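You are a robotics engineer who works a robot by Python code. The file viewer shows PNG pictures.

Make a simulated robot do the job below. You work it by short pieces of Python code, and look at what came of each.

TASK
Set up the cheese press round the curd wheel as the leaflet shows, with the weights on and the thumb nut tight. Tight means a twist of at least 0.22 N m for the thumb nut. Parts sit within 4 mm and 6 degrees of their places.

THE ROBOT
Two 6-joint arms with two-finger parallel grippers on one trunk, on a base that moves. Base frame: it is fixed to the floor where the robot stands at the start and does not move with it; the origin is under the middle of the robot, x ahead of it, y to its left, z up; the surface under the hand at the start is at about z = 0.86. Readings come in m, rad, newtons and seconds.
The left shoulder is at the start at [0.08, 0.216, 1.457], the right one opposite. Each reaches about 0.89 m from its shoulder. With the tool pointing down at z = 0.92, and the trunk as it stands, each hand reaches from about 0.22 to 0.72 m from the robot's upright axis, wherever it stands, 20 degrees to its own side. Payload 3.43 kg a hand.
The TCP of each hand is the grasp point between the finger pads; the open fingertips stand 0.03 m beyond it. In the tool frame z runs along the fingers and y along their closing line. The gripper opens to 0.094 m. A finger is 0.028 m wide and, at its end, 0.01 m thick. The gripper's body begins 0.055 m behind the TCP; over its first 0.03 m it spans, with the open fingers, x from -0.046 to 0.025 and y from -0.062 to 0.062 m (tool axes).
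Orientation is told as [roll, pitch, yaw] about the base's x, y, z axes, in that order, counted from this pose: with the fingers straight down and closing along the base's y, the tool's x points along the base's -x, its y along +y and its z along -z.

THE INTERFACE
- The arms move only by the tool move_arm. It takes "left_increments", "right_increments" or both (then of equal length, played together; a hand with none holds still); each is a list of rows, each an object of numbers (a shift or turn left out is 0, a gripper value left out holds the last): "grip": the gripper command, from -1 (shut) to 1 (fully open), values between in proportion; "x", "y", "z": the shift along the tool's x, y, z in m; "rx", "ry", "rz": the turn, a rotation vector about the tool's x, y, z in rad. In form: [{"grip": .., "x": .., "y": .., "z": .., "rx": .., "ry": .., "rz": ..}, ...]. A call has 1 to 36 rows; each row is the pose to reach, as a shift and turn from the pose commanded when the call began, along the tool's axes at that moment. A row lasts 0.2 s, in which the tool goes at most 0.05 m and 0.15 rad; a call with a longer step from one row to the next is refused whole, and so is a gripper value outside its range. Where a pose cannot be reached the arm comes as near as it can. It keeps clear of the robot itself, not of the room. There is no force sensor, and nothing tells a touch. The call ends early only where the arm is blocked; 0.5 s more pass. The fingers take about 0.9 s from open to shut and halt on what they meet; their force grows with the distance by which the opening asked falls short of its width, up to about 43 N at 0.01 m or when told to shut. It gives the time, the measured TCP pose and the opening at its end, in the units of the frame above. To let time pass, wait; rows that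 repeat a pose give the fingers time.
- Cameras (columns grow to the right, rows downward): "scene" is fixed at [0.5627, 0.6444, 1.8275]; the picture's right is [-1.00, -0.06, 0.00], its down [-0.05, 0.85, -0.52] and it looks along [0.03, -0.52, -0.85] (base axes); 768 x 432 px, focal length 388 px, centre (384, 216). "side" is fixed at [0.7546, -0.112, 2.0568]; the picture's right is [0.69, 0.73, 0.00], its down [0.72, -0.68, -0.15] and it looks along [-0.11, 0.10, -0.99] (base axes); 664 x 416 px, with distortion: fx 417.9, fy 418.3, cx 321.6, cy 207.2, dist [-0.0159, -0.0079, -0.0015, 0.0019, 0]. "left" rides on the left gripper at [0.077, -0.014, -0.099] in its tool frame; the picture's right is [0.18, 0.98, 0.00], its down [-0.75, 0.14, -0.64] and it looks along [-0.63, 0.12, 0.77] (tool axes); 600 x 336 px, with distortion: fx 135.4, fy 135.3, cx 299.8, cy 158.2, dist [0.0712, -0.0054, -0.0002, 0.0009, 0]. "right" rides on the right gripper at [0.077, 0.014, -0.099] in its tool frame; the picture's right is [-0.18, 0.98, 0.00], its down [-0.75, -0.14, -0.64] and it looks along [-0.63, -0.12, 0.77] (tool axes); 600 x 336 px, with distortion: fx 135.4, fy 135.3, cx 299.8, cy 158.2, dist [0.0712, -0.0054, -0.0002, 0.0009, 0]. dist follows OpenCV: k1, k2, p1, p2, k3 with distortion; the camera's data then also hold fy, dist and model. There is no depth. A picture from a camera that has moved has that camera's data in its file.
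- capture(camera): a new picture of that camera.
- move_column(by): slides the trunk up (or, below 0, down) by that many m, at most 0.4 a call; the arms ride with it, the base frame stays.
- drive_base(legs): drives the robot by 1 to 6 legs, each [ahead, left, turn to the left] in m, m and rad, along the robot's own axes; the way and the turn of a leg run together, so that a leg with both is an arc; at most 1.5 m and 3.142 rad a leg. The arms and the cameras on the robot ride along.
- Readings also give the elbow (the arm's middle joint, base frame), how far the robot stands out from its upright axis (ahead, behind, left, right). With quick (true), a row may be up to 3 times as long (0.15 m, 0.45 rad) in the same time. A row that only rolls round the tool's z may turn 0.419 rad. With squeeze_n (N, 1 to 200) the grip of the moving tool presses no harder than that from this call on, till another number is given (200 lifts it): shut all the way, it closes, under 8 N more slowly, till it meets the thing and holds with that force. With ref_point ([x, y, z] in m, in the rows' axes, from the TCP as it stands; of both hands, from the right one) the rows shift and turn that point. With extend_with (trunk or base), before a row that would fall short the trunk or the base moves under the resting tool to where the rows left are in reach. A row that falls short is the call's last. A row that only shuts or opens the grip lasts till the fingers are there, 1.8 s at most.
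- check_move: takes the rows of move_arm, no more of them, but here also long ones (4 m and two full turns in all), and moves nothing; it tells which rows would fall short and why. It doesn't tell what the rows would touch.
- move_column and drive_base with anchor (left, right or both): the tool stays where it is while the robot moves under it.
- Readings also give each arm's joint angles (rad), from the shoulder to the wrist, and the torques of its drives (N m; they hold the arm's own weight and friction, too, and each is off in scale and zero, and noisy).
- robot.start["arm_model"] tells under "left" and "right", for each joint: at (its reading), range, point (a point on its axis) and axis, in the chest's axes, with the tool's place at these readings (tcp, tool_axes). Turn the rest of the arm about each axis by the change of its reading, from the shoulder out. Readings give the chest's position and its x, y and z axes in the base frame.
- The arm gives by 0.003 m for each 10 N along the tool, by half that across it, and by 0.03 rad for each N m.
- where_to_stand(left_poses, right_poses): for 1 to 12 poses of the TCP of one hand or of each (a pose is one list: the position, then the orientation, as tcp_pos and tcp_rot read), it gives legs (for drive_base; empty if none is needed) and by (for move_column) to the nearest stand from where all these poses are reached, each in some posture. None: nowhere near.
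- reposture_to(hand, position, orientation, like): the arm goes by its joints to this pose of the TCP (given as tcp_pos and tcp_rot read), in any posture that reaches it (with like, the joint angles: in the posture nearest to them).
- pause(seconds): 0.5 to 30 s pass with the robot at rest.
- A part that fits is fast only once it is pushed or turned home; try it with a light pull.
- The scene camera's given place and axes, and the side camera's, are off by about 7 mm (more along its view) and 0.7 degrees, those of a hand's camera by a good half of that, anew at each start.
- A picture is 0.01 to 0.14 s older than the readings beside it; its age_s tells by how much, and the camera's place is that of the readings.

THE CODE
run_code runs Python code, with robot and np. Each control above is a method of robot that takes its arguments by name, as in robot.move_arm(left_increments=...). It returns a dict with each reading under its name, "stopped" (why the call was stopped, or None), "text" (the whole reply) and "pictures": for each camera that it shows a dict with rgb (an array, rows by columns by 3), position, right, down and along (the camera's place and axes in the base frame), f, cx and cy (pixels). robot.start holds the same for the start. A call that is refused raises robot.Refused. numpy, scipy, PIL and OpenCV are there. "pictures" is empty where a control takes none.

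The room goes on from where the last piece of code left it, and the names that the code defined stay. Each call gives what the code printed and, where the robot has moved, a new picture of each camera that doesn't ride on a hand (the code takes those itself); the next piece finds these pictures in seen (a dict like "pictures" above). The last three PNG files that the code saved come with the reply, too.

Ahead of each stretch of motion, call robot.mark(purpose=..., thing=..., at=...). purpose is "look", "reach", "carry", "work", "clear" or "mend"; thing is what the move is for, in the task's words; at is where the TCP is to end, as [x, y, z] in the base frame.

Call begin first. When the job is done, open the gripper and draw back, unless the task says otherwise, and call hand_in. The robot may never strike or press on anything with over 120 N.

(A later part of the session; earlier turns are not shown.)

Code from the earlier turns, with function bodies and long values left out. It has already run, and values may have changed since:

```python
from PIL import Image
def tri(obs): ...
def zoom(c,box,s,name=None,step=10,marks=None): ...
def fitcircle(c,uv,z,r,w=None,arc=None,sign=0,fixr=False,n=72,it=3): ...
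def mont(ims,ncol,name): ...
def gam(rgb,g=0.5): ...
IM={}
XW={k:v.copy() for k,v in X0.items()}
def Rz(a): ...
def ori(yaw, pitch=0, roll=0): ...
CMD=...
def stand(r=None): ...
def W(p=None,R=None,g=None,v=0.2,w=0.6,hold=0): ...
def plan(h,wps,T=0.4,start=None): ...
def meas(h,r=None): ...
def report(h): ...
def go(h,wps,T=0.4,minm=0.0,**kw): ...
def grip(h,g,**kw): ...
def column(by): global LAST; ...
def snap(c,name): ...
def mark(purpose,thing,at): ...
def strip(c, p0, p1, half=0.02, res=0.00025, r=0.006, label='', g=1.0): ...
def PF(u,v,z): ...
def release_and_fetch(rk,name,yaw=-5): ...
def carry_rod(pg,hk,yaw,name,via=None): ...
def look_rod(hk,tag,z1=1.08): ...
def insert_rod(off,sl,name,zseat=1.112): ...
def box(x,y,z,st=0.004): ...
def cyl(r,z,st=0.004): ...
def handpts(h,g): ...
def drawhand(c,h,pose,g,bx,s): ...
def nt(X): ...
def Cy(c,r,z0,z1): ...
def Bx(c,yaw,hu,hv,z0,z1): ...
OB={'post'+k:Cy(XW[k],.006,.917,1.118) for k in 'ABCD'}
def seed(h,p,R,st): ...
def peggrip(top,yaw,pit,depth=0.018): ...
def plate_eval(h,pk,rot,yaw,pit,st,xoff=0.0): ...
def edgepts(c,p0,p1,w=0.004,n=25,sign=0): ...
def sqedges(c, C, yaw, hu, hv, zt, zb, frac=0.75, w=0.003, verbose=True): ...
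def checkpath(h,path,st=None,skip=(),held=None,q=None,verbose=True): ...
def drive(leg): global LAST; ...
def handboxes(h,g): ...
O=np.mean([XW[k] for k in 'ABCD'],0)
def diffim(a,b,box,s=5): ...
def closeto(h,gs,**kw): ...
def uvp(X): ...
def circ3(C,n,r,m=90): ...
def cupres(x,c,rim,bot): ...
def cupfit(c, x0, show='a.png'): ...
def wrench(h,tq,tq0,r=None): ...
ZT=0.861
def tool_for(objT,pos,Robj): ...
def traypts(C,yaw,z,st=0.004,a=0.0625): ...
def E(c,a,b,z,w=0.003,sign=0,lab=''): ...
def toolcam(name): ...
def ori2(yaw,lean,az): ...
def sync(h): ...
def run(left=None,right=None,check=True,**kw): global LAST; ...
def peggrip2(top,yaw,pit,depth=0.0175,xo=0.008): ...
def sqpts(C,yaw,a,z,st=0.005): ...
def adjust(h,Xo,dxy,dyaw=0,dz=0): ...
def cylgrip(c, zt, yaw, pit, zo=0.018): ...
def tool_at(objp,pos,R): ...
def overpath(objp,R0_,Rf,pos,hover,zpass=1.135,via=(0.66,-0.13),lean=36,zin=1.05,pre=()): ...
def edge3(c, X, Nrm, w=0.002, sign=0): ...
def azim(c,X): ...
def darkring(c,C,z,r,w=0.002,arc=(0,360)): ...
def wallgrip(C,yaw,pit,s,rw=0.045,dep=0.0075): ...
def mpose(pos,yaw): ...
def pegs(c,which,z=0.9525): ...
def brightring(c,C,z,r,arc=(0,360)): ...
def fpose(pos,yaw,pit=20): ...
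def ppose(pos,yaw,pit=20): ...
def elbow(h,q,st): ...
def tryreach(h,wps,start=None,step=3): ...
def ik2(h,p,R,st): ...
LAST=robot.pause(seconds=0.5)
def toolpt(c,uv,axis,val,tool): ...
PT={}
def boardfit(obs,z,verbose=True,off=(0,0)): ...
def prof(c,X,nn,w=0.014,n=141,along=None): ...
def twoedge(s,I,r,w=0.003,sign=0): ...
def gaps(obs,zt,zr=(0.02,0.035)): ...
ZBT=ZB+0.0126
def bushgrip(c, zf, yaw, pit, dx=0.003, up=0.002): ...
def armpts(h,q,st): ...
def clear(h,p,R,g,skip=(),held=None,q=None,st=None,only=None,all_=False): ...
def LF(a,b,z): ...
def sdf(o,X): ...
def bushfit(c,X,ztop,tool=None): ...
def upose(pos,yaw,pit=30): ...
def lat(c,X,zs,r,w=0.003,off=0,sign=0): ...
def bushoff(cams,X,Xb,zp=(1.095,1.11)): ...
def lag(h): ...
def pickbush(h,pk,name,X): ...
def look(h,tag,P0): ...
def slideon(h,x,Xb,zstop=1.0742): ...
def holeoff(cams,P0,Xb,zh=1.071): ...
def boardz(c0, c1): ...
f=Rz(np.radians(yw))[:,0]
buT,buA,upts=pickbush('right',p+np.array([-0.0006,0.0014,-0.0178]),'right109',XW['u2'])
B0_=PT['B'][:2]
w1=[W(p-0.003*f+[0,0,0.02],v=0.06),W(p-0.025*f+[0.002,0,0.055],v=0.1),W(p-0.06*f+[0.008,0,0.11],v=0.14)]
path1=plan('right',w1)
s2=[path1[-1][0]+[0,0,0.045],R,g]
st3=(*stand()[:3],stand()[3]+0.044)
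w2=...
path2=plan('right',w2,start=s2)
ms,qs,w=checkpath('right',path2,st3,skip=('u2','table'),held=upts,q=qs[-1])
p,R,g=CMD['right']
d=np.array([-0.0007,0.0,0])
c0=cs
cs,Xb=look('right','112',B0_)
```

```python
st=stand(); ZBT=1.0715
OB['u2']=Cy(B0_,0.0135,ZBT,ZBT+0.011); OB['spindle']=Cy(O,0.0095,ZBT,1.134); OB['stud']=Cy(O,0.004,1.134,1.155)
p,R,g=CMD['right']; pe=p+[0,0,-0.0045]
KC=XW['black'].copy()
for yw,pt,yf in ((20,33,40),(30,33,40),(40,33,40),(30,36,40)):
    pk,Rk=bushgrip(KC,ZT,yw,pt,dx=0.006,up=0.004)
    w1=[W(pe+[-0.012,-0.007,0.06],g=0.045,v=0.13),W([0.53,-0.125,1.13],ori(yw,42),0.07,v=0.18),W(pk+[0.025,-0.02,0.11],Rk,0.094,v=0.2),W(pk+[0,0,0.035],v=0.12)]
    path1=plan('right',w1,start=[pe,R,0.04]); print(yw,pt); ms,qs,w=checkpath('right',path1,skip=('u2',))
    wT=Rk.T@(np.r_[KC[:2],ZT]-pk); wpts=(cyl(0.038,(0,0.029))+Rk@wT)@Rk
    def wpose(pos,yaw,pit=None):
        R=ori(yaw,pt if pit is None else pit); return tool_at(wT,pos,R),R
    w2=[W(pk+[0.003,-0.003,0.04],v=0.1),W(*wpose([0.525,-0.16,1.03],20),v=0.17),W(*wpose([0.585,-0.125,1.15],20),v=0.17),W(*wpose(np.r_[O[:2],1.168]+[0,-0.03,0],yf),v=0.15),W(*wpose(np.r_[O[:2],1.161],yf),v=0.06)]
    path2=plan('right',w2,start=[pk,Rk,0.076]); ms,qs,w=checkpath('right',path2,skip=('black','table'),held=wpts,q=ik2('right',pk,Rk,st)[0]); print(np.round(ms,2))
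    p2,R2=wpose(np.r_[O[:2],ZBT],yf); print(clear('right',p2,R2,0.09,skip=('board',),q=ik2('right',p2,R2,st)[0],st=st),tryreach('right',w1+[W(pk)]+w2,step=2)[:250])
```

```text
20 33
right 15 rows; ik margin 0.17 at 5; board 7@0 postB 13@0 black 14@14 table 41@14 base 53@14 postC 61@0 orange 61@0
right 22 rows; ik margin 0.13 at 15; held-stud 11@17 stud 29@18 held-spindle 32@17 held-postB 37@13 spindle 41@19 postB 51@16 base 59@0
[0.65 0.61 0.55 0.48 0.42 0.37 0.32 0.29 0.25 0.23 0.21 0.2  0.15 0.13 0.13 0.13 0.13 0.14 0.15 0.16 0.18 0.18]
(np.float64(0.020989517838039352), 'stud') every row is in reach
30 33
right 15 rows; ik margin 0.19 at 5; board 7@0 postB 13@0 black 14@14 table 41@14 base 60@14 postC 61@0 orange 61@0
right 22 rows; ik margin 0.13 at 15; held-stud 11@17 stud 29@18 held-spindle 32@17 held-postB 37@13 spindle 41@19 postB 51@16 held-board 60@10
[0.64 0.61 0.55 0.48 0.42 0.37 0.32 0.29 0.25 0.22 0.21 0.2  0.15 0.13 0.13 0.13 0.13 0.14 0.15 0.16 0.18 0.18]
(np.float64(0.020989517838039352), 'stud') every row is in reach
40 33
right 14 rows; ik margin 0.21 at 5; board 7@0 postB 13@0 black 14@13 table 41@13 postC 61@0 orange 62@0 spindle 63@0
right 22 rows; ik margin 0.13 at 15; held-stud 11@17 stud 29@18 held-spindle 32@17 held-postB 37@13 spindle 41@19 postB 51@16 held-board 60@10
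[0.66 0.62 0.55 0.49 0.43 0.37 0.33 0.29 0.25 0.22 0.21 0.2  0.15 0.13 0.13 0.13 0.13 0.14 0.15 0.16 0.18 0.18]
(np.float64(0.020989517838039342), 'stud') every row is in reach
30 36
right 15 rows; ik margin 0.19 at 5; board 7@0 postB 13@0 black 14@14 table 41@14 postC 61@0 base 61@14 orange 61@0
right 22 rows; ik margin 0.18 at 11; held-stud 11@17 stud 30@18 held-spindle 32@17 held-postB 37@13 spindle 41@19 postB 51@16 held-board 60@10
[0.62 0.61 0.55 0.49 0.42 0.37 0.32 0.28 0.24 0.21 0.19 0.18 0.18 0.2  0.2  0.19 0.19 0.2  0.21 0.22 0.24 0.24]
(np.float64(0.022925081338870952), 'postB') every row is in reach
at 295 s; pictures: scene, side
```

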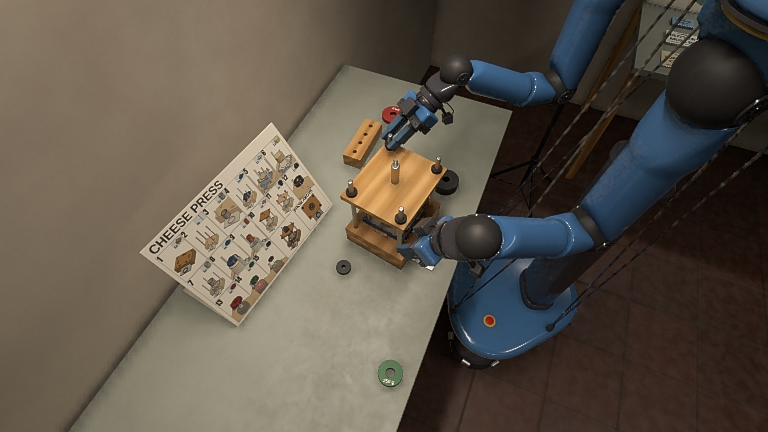

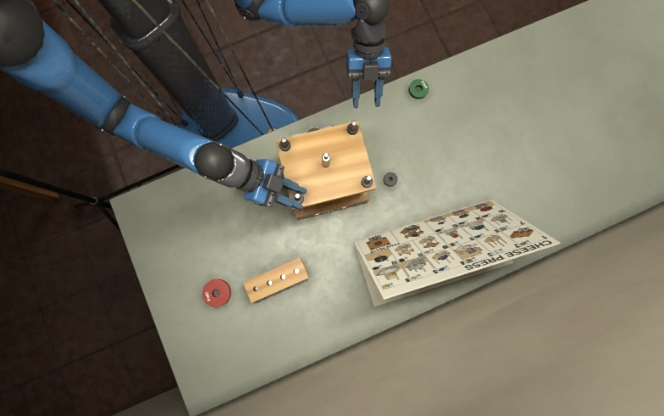

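```python
CMD['right'][0]=CMD['right'][0]+[0,0,0.003]
p,R,g=CMD['right']; pe=p+[0,0,-0.0045]
yw,pt,yf=30,32,40
pk,Rk=bushgrip(KC,ZT,yw,pt,dx=0.006,up=0.004)
go('right',[W(pe,v=0.02)],T=0.2)
mark('clear','bush',pe+[-0.012,-0.007,0.06])
grip('right',0.04)
mark('reach','black 1000 g weight',pk)
go('right',[W(pe+[-0.012,-0.007,0.06],g=0.045,v=0.13),W([0.53,-0.125,1.13],ori(yw,42),0.07,v=0.18),W(pk+[0.025,-0.02,0.11],Rk,0.094,v=0.2),W(pk+[0,0,0.035],v=0.12)])
cL=snap('left','left113'); cR=snap('right','right113'); cS=snap('scene','scene113'); cD=snap('side','side113')
Image.fromarray(gam(cR['rgb'],0.8)).resize((1200,672),Image.BICUBIC).save('a.png')
mont([strip(c,np.r_[PT[k][:2],1.125],np.r_[PT[k][:2],1.055],0.02,0.00015,0.006,k,g=0.6) for c,ks in ((cL,'ABC'),(cS,'ABCD')) for k in ks],7,'b.png')
for z in (0.889,0.890,0.891):
    F=fitcircle(cR,KC,z,0.038,w=0.003,arc=(-40,100),sign=1); Fh=fitcircle(cR,KC,z,0.0105,w=0.003,sign=1); print(z,F['C'],F['r'],Fh['C'],Fh['r'])
az=azim(cR,KC); F=fitcircle(cR,KC,ZT,0.038,w=0.003,arc=(az-70,az+70),sign=1); print(F['C'],F['r'],KC)
```

```text
right t=295.7 tcp [ 0.5869 -0.0426  1.1046] err mm [0.4 0.  0.8] mrad [-1.7 -4.5  0.2] w 0.0266 tq [0.91, 5.92, -1.91, 7.14, -0.44, 0.69, -0.12] chest z 1.5012
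right t=296.4 tcp [ 0.5866 -0.0447  1.1046] err mm [ 0.2 -2.1  0.8] mrad [-2.5 -2.9 -0.6] w 0.0395 tq [-0.29, 8.33, -1.66, 7.82, 0.07, 0.82, 0.01] chest z 1.502
right t=299.7 tcp [ 0.4229 -0.0892  0.933 ] err mm [ 1.2 -0.  -0.7] mrad [-0.3 -1.6  1.4] w 0.0916 tq [0.16, 0.14, -1.29, 7.37, 0.14, 0.7, -0.02] chest z 1.502
0.889 [ 0.4328 -0.0825  0.889 ] 0.03922460039175473 [ 0.4329 -0.0827  0.889 ] 0.010563036728649654
0.89 [ 0.4314 -0.0831  0.89  ] 0.038756592504441766 [ 0.4315 -0.0833  0.89  ] 0.010439335334027392
0.891 [ 0.43   -0.0837  0.891 ] 0.03829006763322816 [ 0.43   -0.0839  0.891 ] 0.010315649685796962
[ 0.43   -0.0839  0.861 ] 0.03837361348546456 [ 0.4309 -0.0839  0.8902]
at 300 s; pictures: scene, side, a.png, b.png
```

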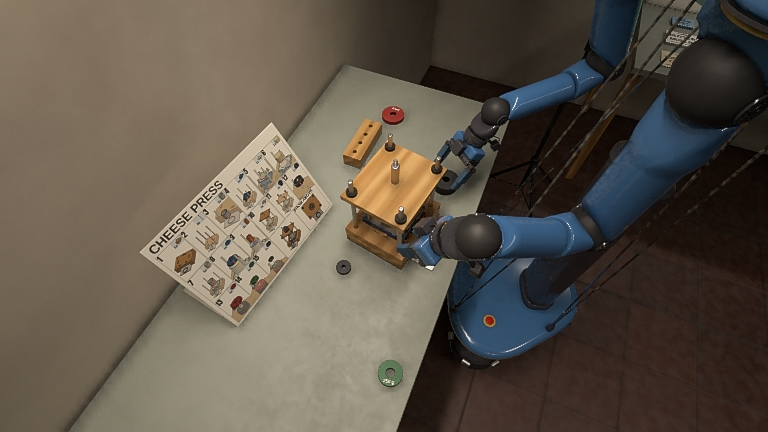

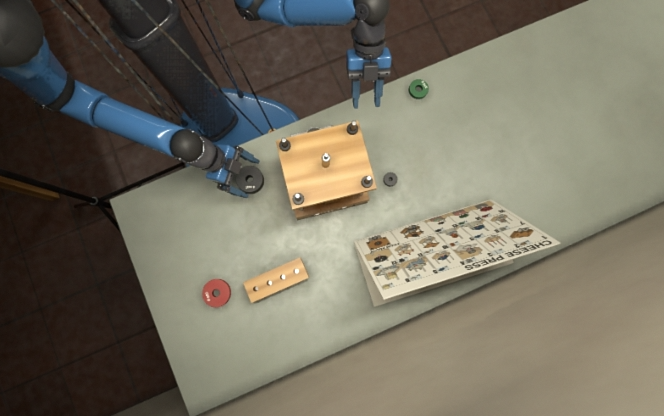

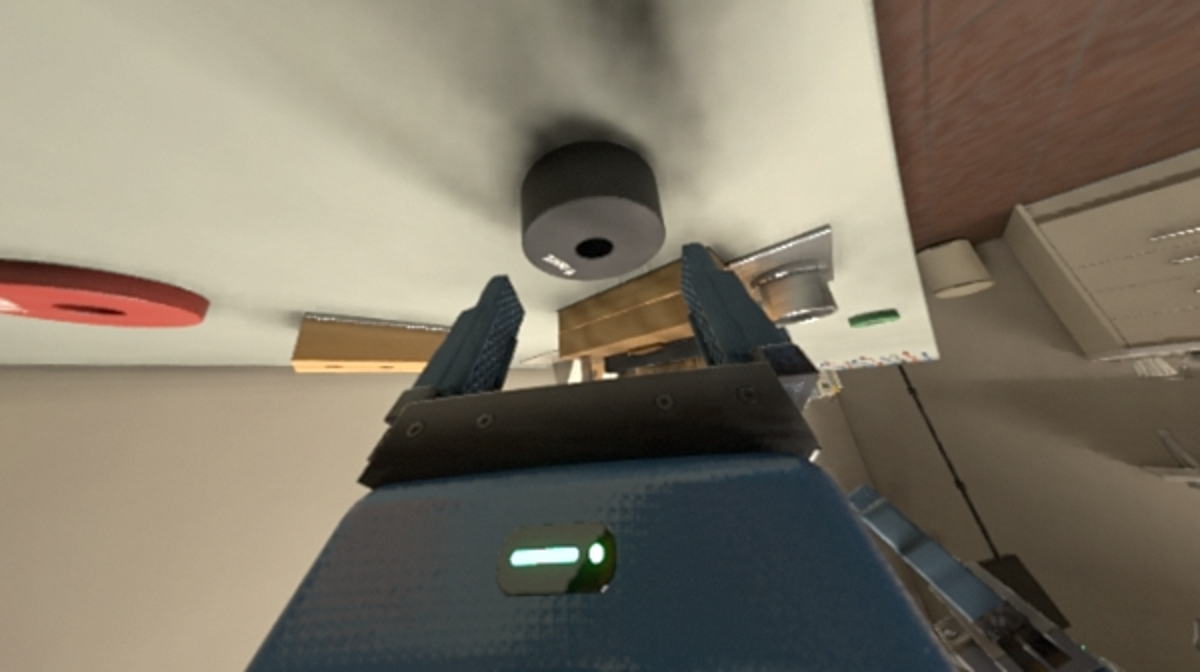

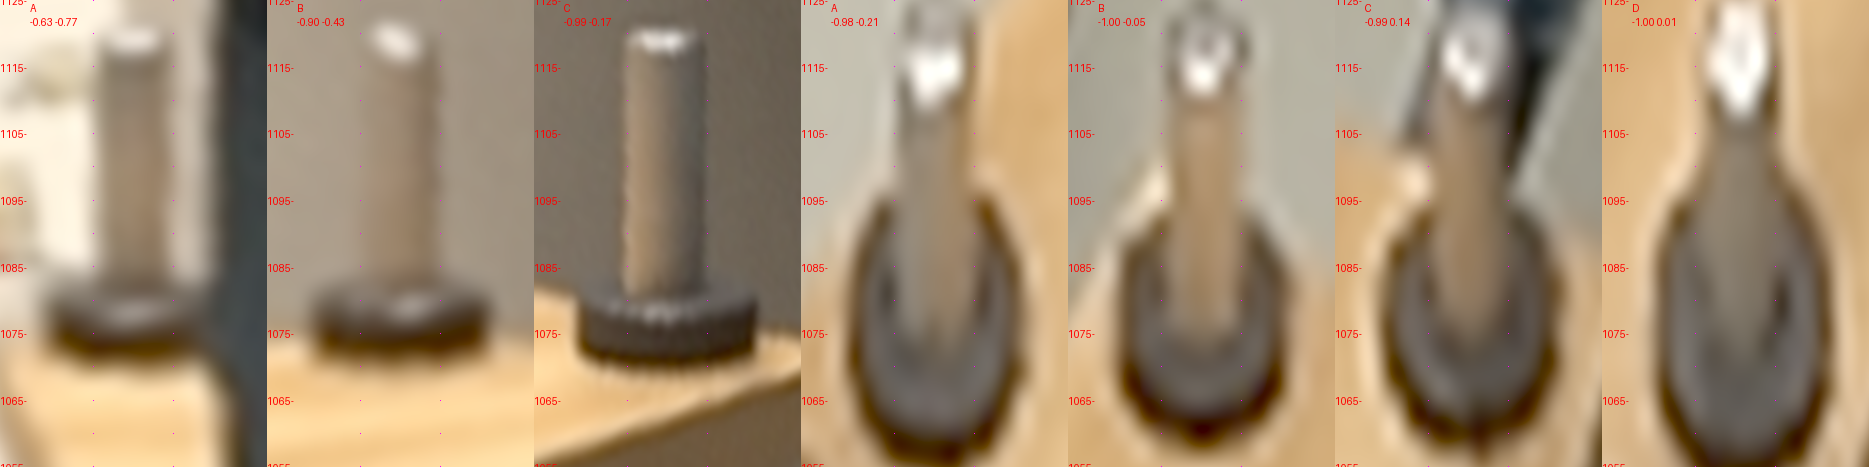

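```python
go('right',[W(pk+[-0.0015,0.0002,0.0005],g=0.09,v=0.07)],T=0.3)
closeto('right',[0.082,0.077,0.066],squeeze_n=200)
c=snap('right','right114'); p114,R114=IM['right114']['tool']
def wfit(c,C,ztop,r,rh=0.0104,zb=ZT):
    az=azim(c,C)
    Fh=fitcircle(c,C,ztop,rh,w=0.003,sign=1); Fb=fitcircle(c,C,zb,r,w=0.003,arc=(az-65,az+65),fixr=True); Ft=fitcircle(c,C,ztop,r,w=0.003,arc=(az-60,az+60),fixr=True)
    print('hole',Fh['C'],round(Fh['r']*1e3,1),'foot',Fb['C'][:2],round(Fb['rms']*1e3,2),'top edge',Ft['C'][:2],round(Ft['rms']*1e3,2)); return Fh,Fb,Ft
Fh,Fb,Ft=wfit(c,KC,0.8908,0.0383)
mark('carry','black 1000 g weight',wpose(np.r_[O[:2],ZBT],yf)[0])
p,R,g=CMD['right']
go('right',[W(p+[0,0,0.012],v=0.05),W(p+[0.003,-0.003,0.042],v=0.08)],T=0.4)
c2=snap('right','right115')
mont([zoom(gam(k['rgb'],0.6),(235,80,365,170),7) for k in (c,c2)],2,'a.png')
```

```text
right t=301.0 tcp [ 0.4205 -0.091   0.9002] err mm [ 0.3 -2.   1. ] mrad [ 0.4 -0.8  1.6] w 0.0916 tq [-0.18, 0.08, -1.53, 7.11, 0.04, 0.75, 0.07] chest z 1.5031
right t=302.2 tcp [ 0.4199 -0.0907  0.8996] err mm [-0.3 -1.7  0.4] mrad [ 0.3 -0.3  1.5] w 0.0769 tq [-0.37, 0.26, -1.53, 7.3, -0.21, 0.66, 0.04] chest z 1.5031
hole [ 0.4322 -0.0841  0.8908] 9.8 foot [ 0.4312 -0.0851] 0.09 top edge [ 0.4322 -0.0845] 0.43
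right t=303.9 tcp [ 0.4225 -0.0922  0.9399] err mm [-0.7 -0.2 -1.3] mrad [-1.3  4.4  3.2] w 0.0769 tq [-0.01, 3.64, -1.66, 11.56, 0.2, 1.9, -0.15] chest z 1.5023
at 304 s; pictures: scene, side, a.png
```

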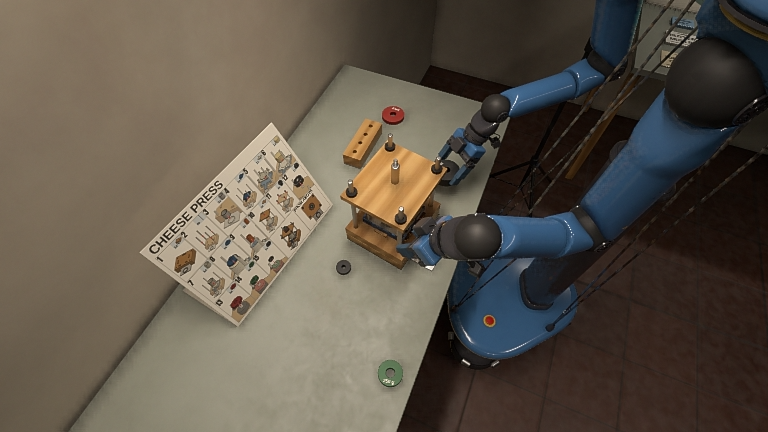

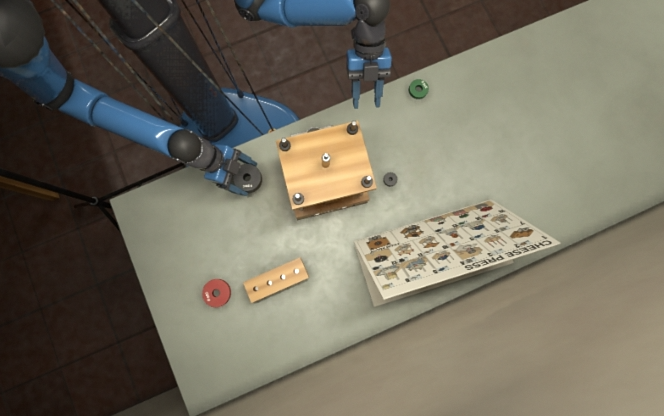

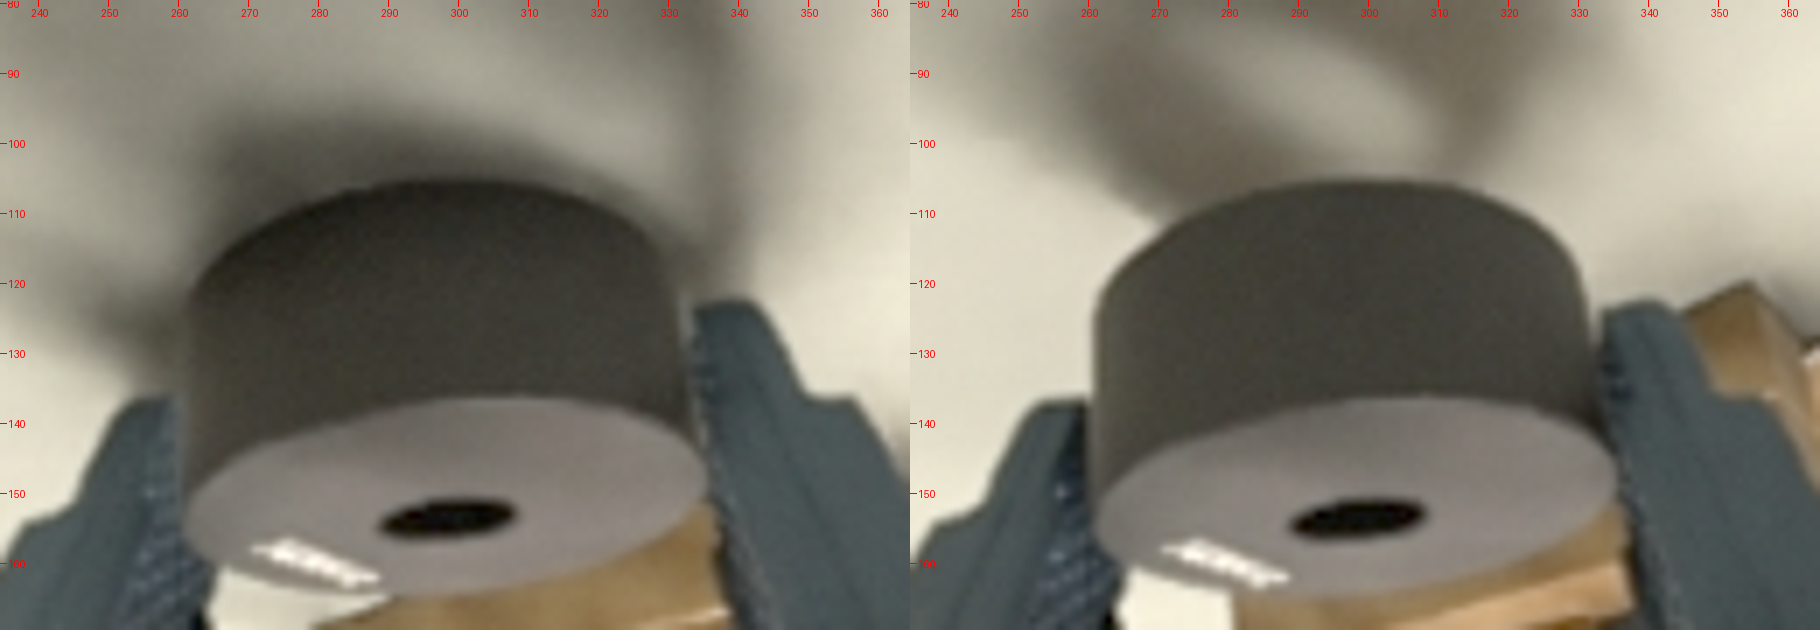

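```python
wT=R114.T@(np.array([0.4313,-0.0850,ZT])-p114); buT=wT; buA=R114[2].copy(); wpts=(cyl(0.0385,(0,0.03))+R114@wT)@R114
# spindle axis from the fixed cameras
obs=[]
for k in (cS,cD):
    F=fitcircle(k,O,1.1545,0.004,w=0.002,sign=-1); obs.append((k,F['uv']))
print(tri(obs))
for k in (cS,cL): print(lat(k,O,(1.085,1.12),0.0093,0.0025))
S0=O[:2].copy()
w2=[W(*wpose([0.525,-0.16,1.03],22),v=0.16),W(*wpose([0.585,-0.125,1.15],22),v=0.16),W(*wpose(np.r_[S0,1.170]+[0,-0.03,0],yf),v=0.14),W(*wpose(np.r_[S0,1.166],yf),v=0.06),W(hold=0.2),W(*wpose(np.r_[S0,1.141],yf),v=0.04)]
path2=plan('right',w2,T=0.5); ms,qs,w=checkpath('right',path2,skip=('black','table'),held=wpts); print(np.round(ms,2))
for p_,R_,g_ in path2[-9:]: X=p_+R_@wT; print(np.round((X[:2]-S0)*1e3,1),round(X[2],4),end='; ')
```

```text
(array([0.5817, 0.07  , 1.1544]), [array([-0.2,  0. ]), array([-0.2, -0.1])])
(np.float64(-0.0001919780477261353), np.float64(0.009829925483039858), array([ 0.9997,  0.0226, -0.    ]))
(np.float64(-0.00012900267709575666), np.float64(0.00972134308486853), array([ 0.8529,  0.5221, -0.    ]))
right 25 rows; ik margin 0.10 at 14; held-stud 13@16 spindle 27@24 stud 28@23 held-spindle 30@24 held-postB 39@12 postB 51@14 held-board 59@8
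[0.52 0.48 0.42 0.37 0.33 0.29 0.26 0.23 0.21 0.2  0.14 0.11 0.11 0.1  0.1  0.1  0.11 0.12 0.14 0.14 0.16 0.18 0.2  0.22 0.22]
[  0.2 -34.5] 1.1685; [  0.  -18.3] 1.1684; [ 0.  -7.7] 1.167; [ 0.  -1.6] 1.1655; [0. 0.] 1.1617; [0. 0.] 1.155; [0. 0.] 1.1475; [0. 0.] 1.1427; [0. 0.] 1.141;
at 304 s; pictures: none, as the robot has not moved
```

```python
run(right=path2)
cs,Xb=look('right','116',S0)
mont([strip(cs[n],np.r_[S0,1.185],np.r_[S0,1.085],0.05,0.00017,0.0095,g=0.6) for n in ('right','left','scene')],3,'b.png')
def woff(cams,Xb,r,H,zs=(1.085,1.10)):
    N=[];b=[]
    for c in cams:
        po,pr,nn=lat(c,S0,zs,0.0095,0.003)
        d=np.linalg.norm(c['position'][:2]-S0); ra=r/np.sqrt(1-(r/d)**2)
        bo,br,_=lat(c,S0,(Xb[2]+0.3*H,Xb[2]+0.5*H),ra,0.003,off=(Xb-np.r_[S0,Xb[2]])@nn)
        print('n',np.round(nn[:2],2),'spindle %.2f r %.1f weight %.2f r %.1f (%.1f) diff %.2f'%(po*1e3,pr*1e3,bo*1e3,br*1e3,ra*1e3,(bo-po)*1e3))
woff([cs['right'],cs['left'],cs['scene']],Xb,0.0383,0.03)
for n in ('right','scene','side'):
    c=cs[n]; az=azim(c,Xb); F=fitcircle(c,Xb,Xb[2]+0.030,0.0104,w=0.003,sign=1); Fb=fitcircle(c,Xb,Xb[2],0.0383,w=0.003,arc=(az-65,az+65),fixr=True); print(n,np.round((F['C'][:2]-S0)*1e3,1),round(F['r']*1e3,1),np.round((Fb['C'][:2]-S0)*1e3,1))
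```

```text
right t=309.7 tcp [0.571  0.0611 1.1791] err mm [ 0.2 -1.9 -0.4] mrad [-2.3  2.4 -1. ] w 0.0769 tq [0.34, 17.37, -1.5, 10.1, 0.2, 1.88, -0.01] chest z 1.5019
bush [0.5811 0.0691 1.1404] [-0.3 -2. ] [0.0018 0.0023 1.    ]
n [-0.55  0.84] spindle -0.69 r 9.8 weight -1.00 r 41.9 (39.9) diff -0.30
n [0.85 0.52] spindle -0.29 r 9.8 weight 0.94 r 41.3 (38.6) diff 1.23
n [1.   0.02] spindle -0.01 r 9.5 weight -2.66 r 39.9 (38.4) diff -2.65
right [ 0.5 -1.1] 10.2 [-0.1 -2. ]
scene [-1.1 -2.9] 10.6 [-1.  -2.1]
side [-0.1 -3.2] 11.4 [ 0.4 -6.2]
at 310 s; pictures: scene, side, b.png
```

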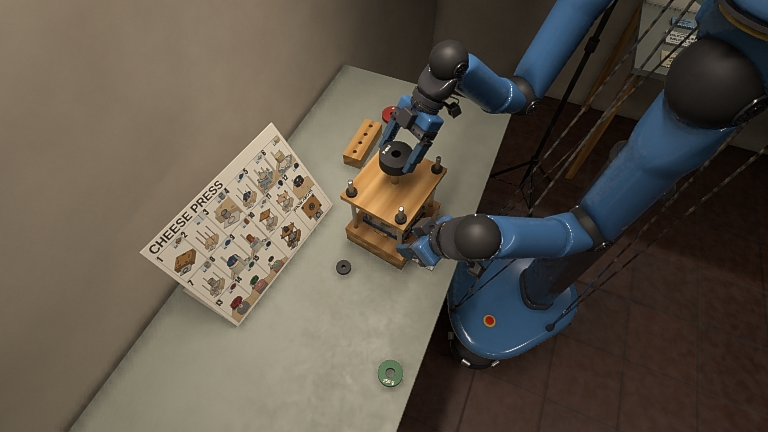

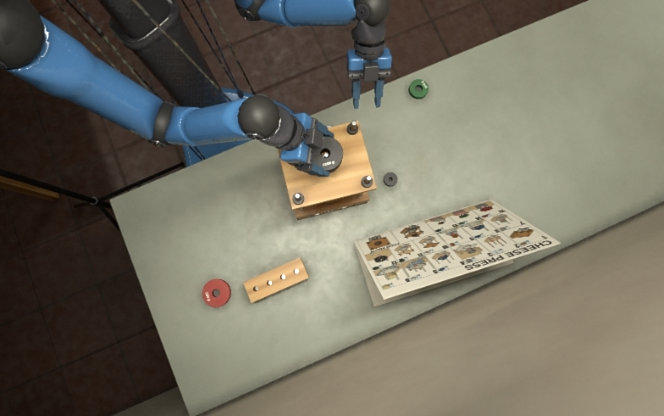

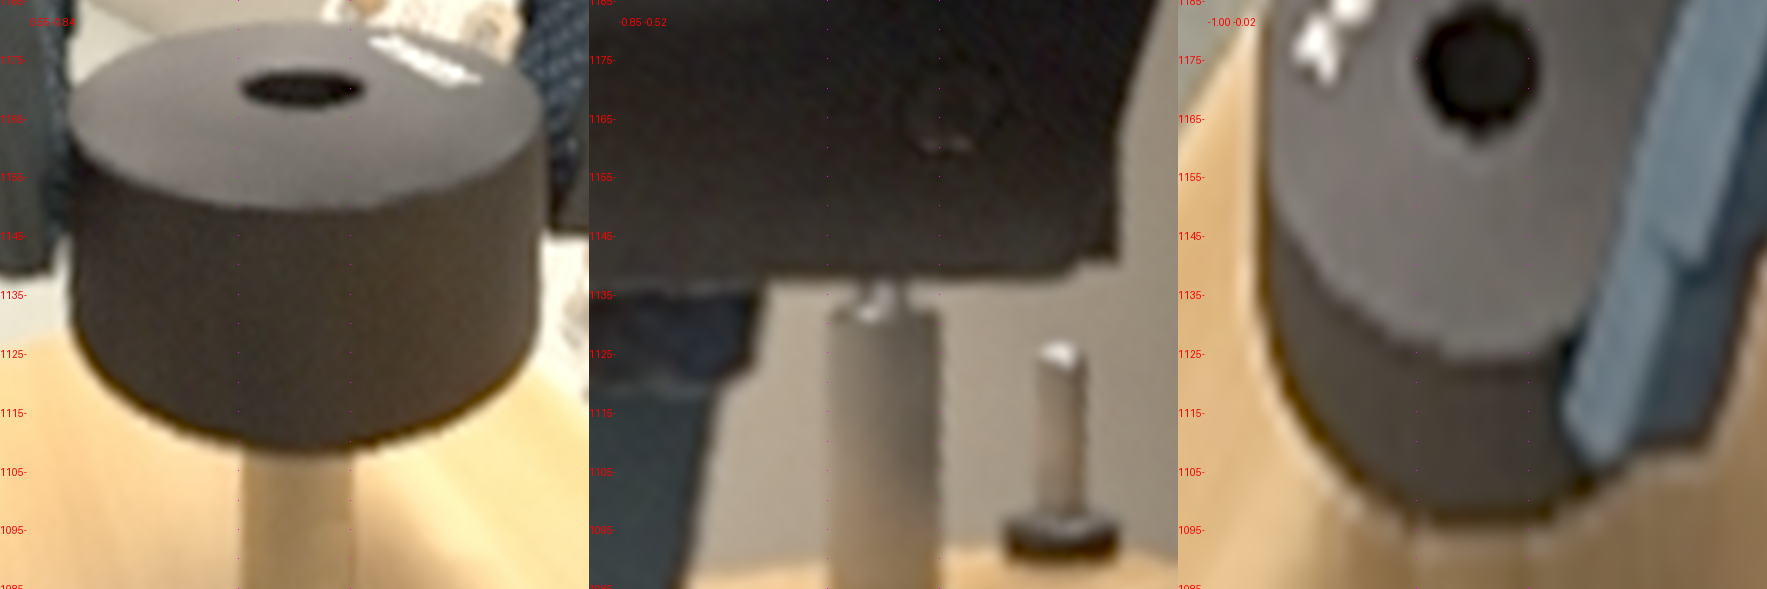

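```python
p,R,g=CMD['right']; l0=lag('right'); tq0=LAST['right_joint torques']; d=np.array([0.0008,0.0016,0])
go('right',[W(p+d+[0,0,-0.002],v=0.008),W(p+d+[0,0,-0.0115],v=0.02)],T=0.2)
print(wrench('right',LAST['right_joint torques'],tq0)); Xb=meas('right')[0]+meas('right')[1]@wT; print(Xb,(Xb[:2]-S0)*1e3)
if lag('right')-l0<0.002:
    p,R,g=CMD['right']
    go('right',[W(p+[0,0,1.080-Xb[2]],v=0.05),W(p+[0,0,1.0712-Xb[2]],v=0.02)],T=0.3)
    print(wrench('right',LAST['right_joint torques'],tq0))
cs,Xb=look('right','117',S0)
mont([strip(cs[n],np.r_[S0,1.16],np.r_[S0,1.06],0.05,0.00017,0.0095,g=0.6) for n in ('right','left','scene')],3,'b.png')
```

```text
right t=311.0 tcp [0.5702 0.0631 1.1683] err mm [-1.5 -1.5  0.3] mrad [-0.8  0.3 -0.4] w 0.0769 tq [-0.12, 17.66, -1.84, 10.17, 0.27, 1.86, -0.03] chest z 1.5019
(array([ 0.2561, -1.1388, -0.6478]), array([ 0.216 , -0.0513,  0.0593]))
[0.5807 0.0713 1.1298] [-0.7074  0.0991]
right t=313.0 tcp [0.5709 0.0624 1.1104] err mm [-0.8 -2.2  1.1] mrad [-1.3  0.3 -0. ] w 0.0769 tq [-0.46, 16.39, -1.79, 10.6, 0.13, 1.53, -0.02] chest z 1.5019
(array([ 4.8499,  0.6322, -0.8572]), array([0.2069, 0.5237, 0.2981]))
bush [0.5812 0.07   1.0721] [-0.2 -1.1] [0.0006 0.001  1.    ]
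at 313 s; pictures: scene, side, b.png
```

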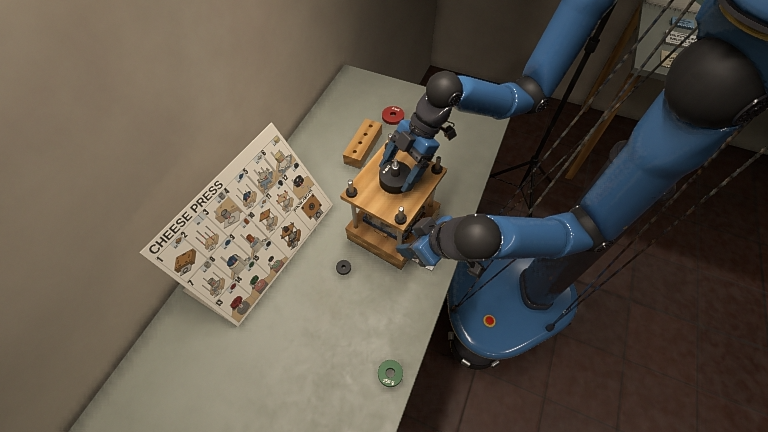

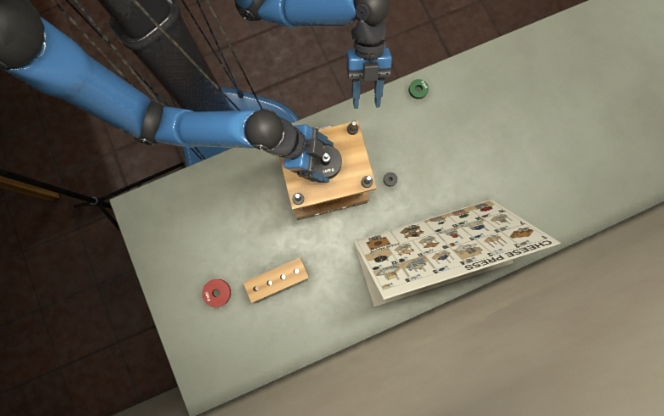

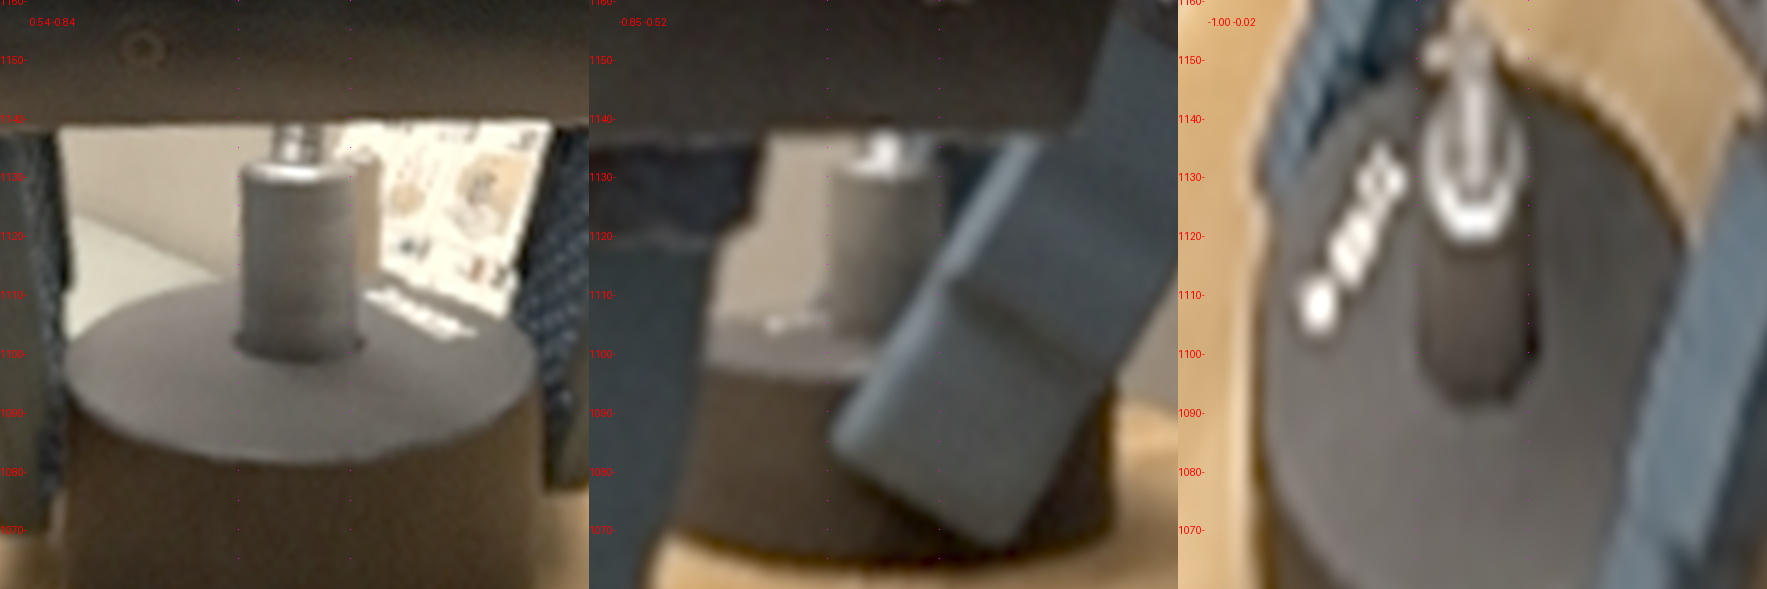

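```python
p,R,g=CMD['right']; tq0=LAST['right_joint torques']
go('right',[W(p+[0,0,-0.0035],v=0.015)],T=0.2); print(wrench('right',LAST['right_joint torques'],tq0))
OB['black']=Cy(O,0.0385,ZBT,ZBT+0.03)
RC=XW['red'].copy(); pt=30; yw=10
pk,Rk=bushgrip(RC,ZT,yw,pt,dx=0.004,up=0.0022)
p,R,g=CMD['right']; fb=Rz(np.radians(yf))[:,0]
wps=[W(p+[0,0,0.045],v=0.12),W(p-0.03*fb+[0,0,0.075],v=0.14),W([0.55,-0.14,1.16],ori(28,31),v=0.2),W(pk+[-0.005,0.02,0.10],Rk,0.094,v=0.24),W(pk+[0,0,0.022],v=0.12)]
pathA=plan('right',wps,start=[p,R,0.092]); ms,qs,w=checkpath('right',pathA); print(np.round(ms,2))
assert ms.min()>0.03 and min(v[0] for v in w.values())>0.005
mark('clear','black 1000 g weight',wps[1]['p'])
grip('right',0.092)
mark('reach','red 500 g weight',pk)
run(right=plan('right',wps))
cL=snap('left','left118'); cR=snap('right','right118'); cS=snap('scene','scene118'); cD=snap('side','side118')
Image.fromarray(gam(cR['rgb'],0.8)).resize((1200,672),Image.BICUBIC).save('a.png')
mont([strip(c,np.r_[S0,1.16],np.r_[S0,1.06],0.05,0.00017,0.0095,g=0.6) for c in (cL,cS)]+[strip(cR,np.r_[RC[:2],0.91],np.r_[RC[:2],0.82],0.05,0.00017,0.0095,g=0.6)],3,'b.png')
for z in (0.874,0.875,0.876): wfit(cR,RC,z,0.0383)
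print(RC)
```

```text
right t=313.7 tcp [0.5699 0.0625 1.1102] err mm [-1.8 -2.1  4.3] mrad [ 0.1 -2.1  2.1] w 0.0769 tq [-0.86, 12.62, -2.27, 7.36, 0.14, 1.04, -0.02] chest z 1.5017
(array([-0.0291, -1.2151,  9.1841]), array([-0.153 ,  0.3587,  0.0709]))
right 20 rows; ik margin 0.17 at 7; black 6@0 board 9@0 red 15@19 stud 23@0 table 26@19 postB 27@0 rack 29@18
[0.43 0.38 0.31 0.24 0.19 0.18 0.17 0.17 0.18 0.22 0.29 0.37 0.45 0.53 0.6  0.67 0.73 0.8  0.84 0.86]
right t=315.2 tcp [0.5705 0.0643 1.1063] err mm [-1.2 -0.3  0.5] mrad [ 0.2 -1.2  2. ] w 0.092 tq [0.13, 11.19, -1.94, 7.07, 0.09, 0.76, -0.06] chest z 1.5016
right t=320.1 tcp [ 0.5976 -0.3734  0.9194] err mm [ 0.4 -3.2  0.4] mrad [ 1.1 -4.   0.1] w 0.092 tq [-0.13, 9.95, -1.88, 7.06, 0.28, 0.55, 0.02] chest z 1.5016
hole [ 0.6053 -0.3687  0.874 ] 10.6 foot [ 0.6036 -0.3689] 0.12 top edge [ 0.6056 -0.3689] 0.28
hole [ 0.6039 -0.3688  0.875 ] 10.4 foot [ 0.6036 -0.3689] 0.12 top edge [ 0.6048 -0.369 ] 0.27
hole [ 0.6025 -0.3689  0.876 ] 10.3 foot [ 0.6036 -0.3689] 0.12 top edge [ 0.6038 -0.3689] 0.33
[ 0.6045 -0.3689  0.8738]
at 320 s; pictures: scene, side, a.png, b.png
```

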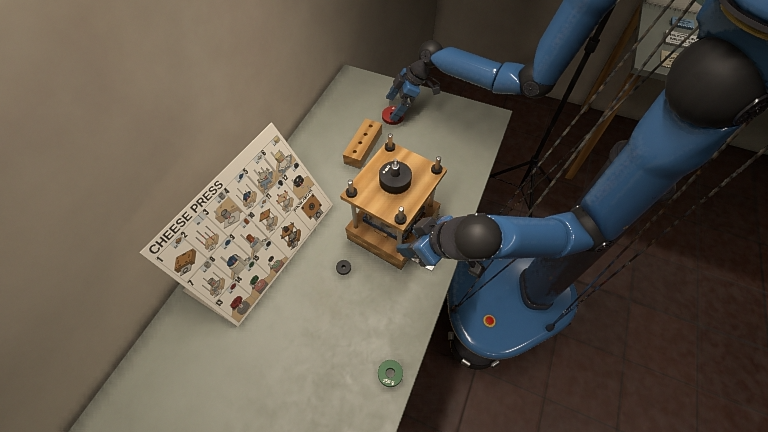

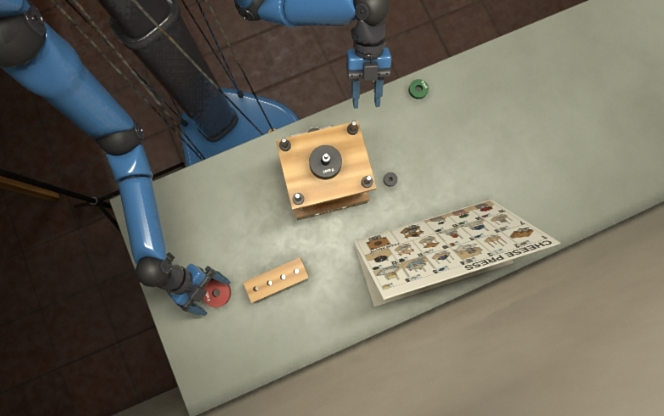

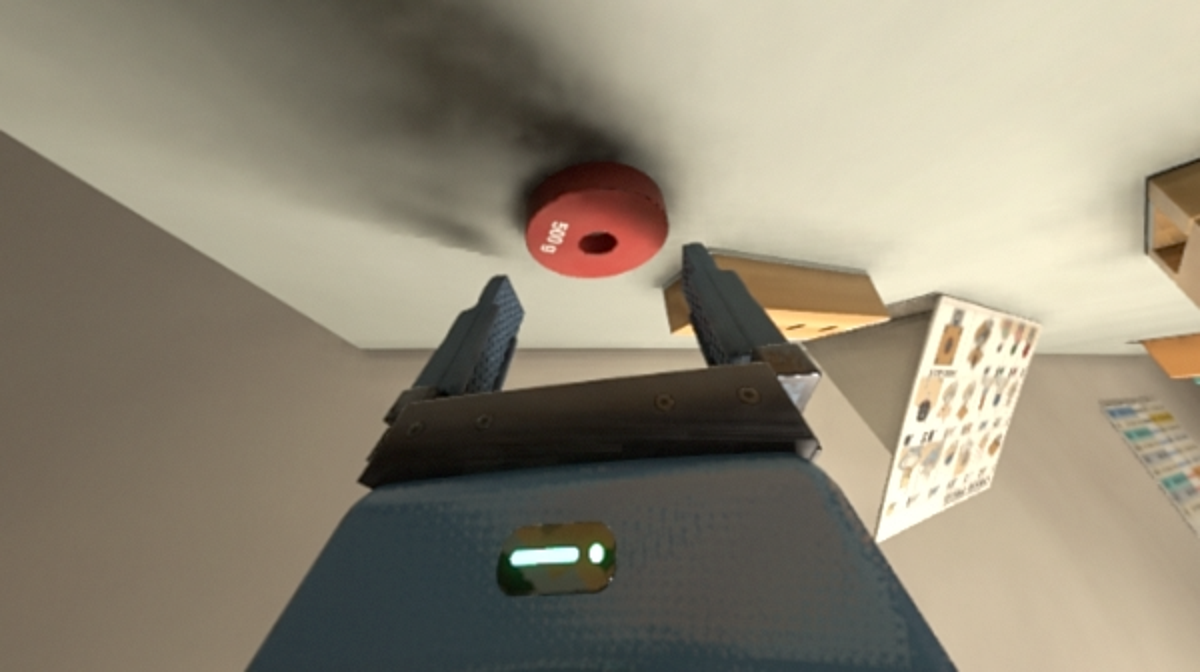

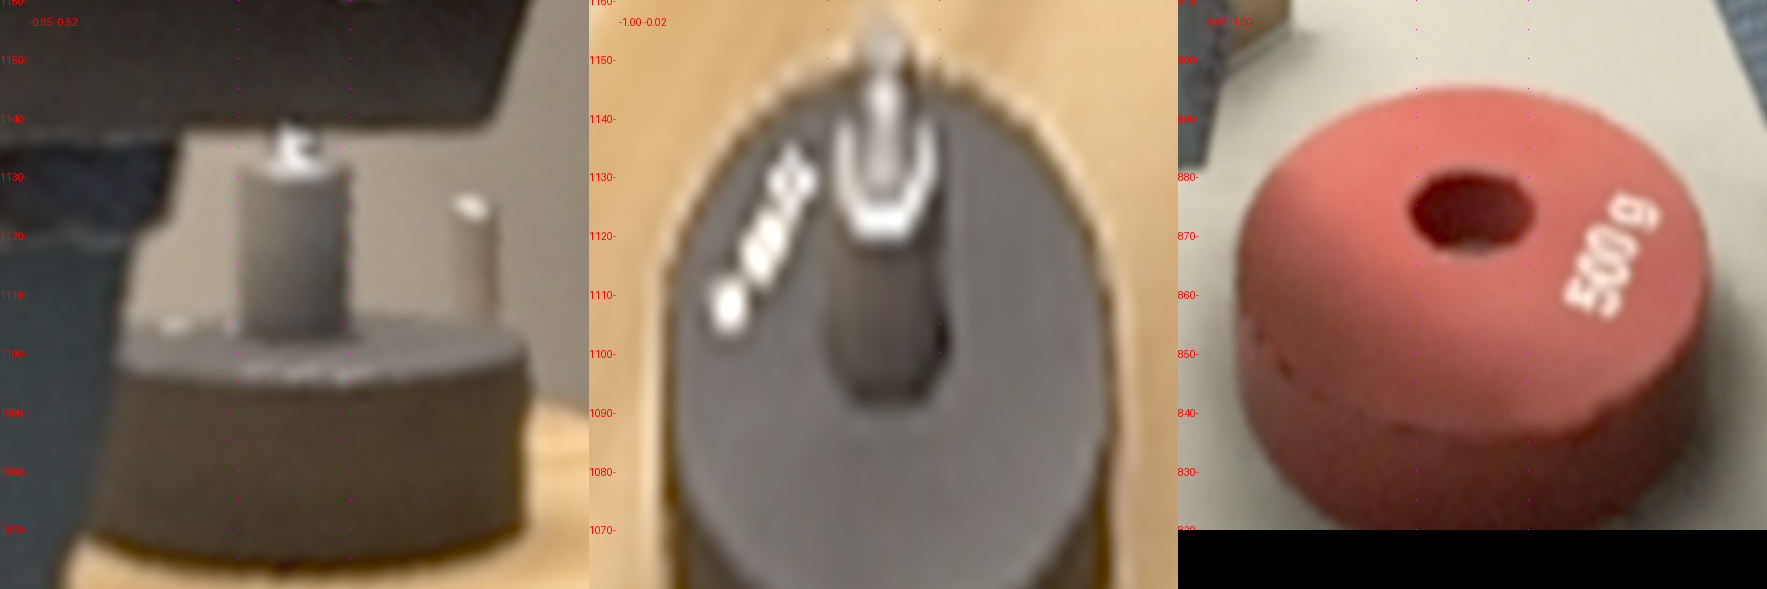

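```python
go('right',[W(pk+[-0.001,0.0026,0.0],g=0.09,v=0.06)],T=0.3)
closeto('right',[0.082,0.077,0.066])
c=snap('right','right119'); p119,R119=IM['right119']['tool']
Fh,Fb,Ft=wfit(c,RC,0.8755,0.0383)
mark('carry','red 500 g weight',wpose(np.r_[O[:2],ZBT+0.03],yf)[0])
p,R,g=CMD['right']
go('right',[W(p+[0,0,0.012],v=0.06),W(p+[0.0,0.005,0.045],v=0.1)],T=0.3)
c2=snap('right','right120')
mont([zoom(gam(k['rgb'],0.8),(235,80,365,170),7) for k in (c,c2)],2,'a.png')
```

```text
right t=321.4 tcp [ 0.5953 -0.37    0.8969] err mm [-1.  -2.4 -0.1] mrad [ 2.  -3.2  0.2] w 0.092 tq [-0.87, 11.28, -1.48, 6.94, 0.34, 0.56, -0.06] chest z 1.5016
right t=323.0 tcp [ 0.5956 -0.3701  0.8974] err mm [-0.7 -2.5  0.4] mrad [ 1.8 -3.7  0.6] w 0.0777 tq [-0.15, 9.51, -1.64, 7.33, 0.55, 0.41, -0.19] chest z 1.5016
hole [ 0.6026 -0.3689  0.8755] 10.3 foot [ 0.6027 -0.369 ] 0.22 top edge [ 0.6033 -0.3683] 0.44
right t=324.3 tcp [ 0.596  -0.3641  0.9428] err mm [-0.3 -1.4  0.7] mrad [ 2.5 -0.   1.3] w 0.0777 tq [-0.33, 12.87, -1.96, 9.16, 0.73, 0.89, -0.09] chest z 1.502
at 324 s; pictures: scene, side, a.png
```

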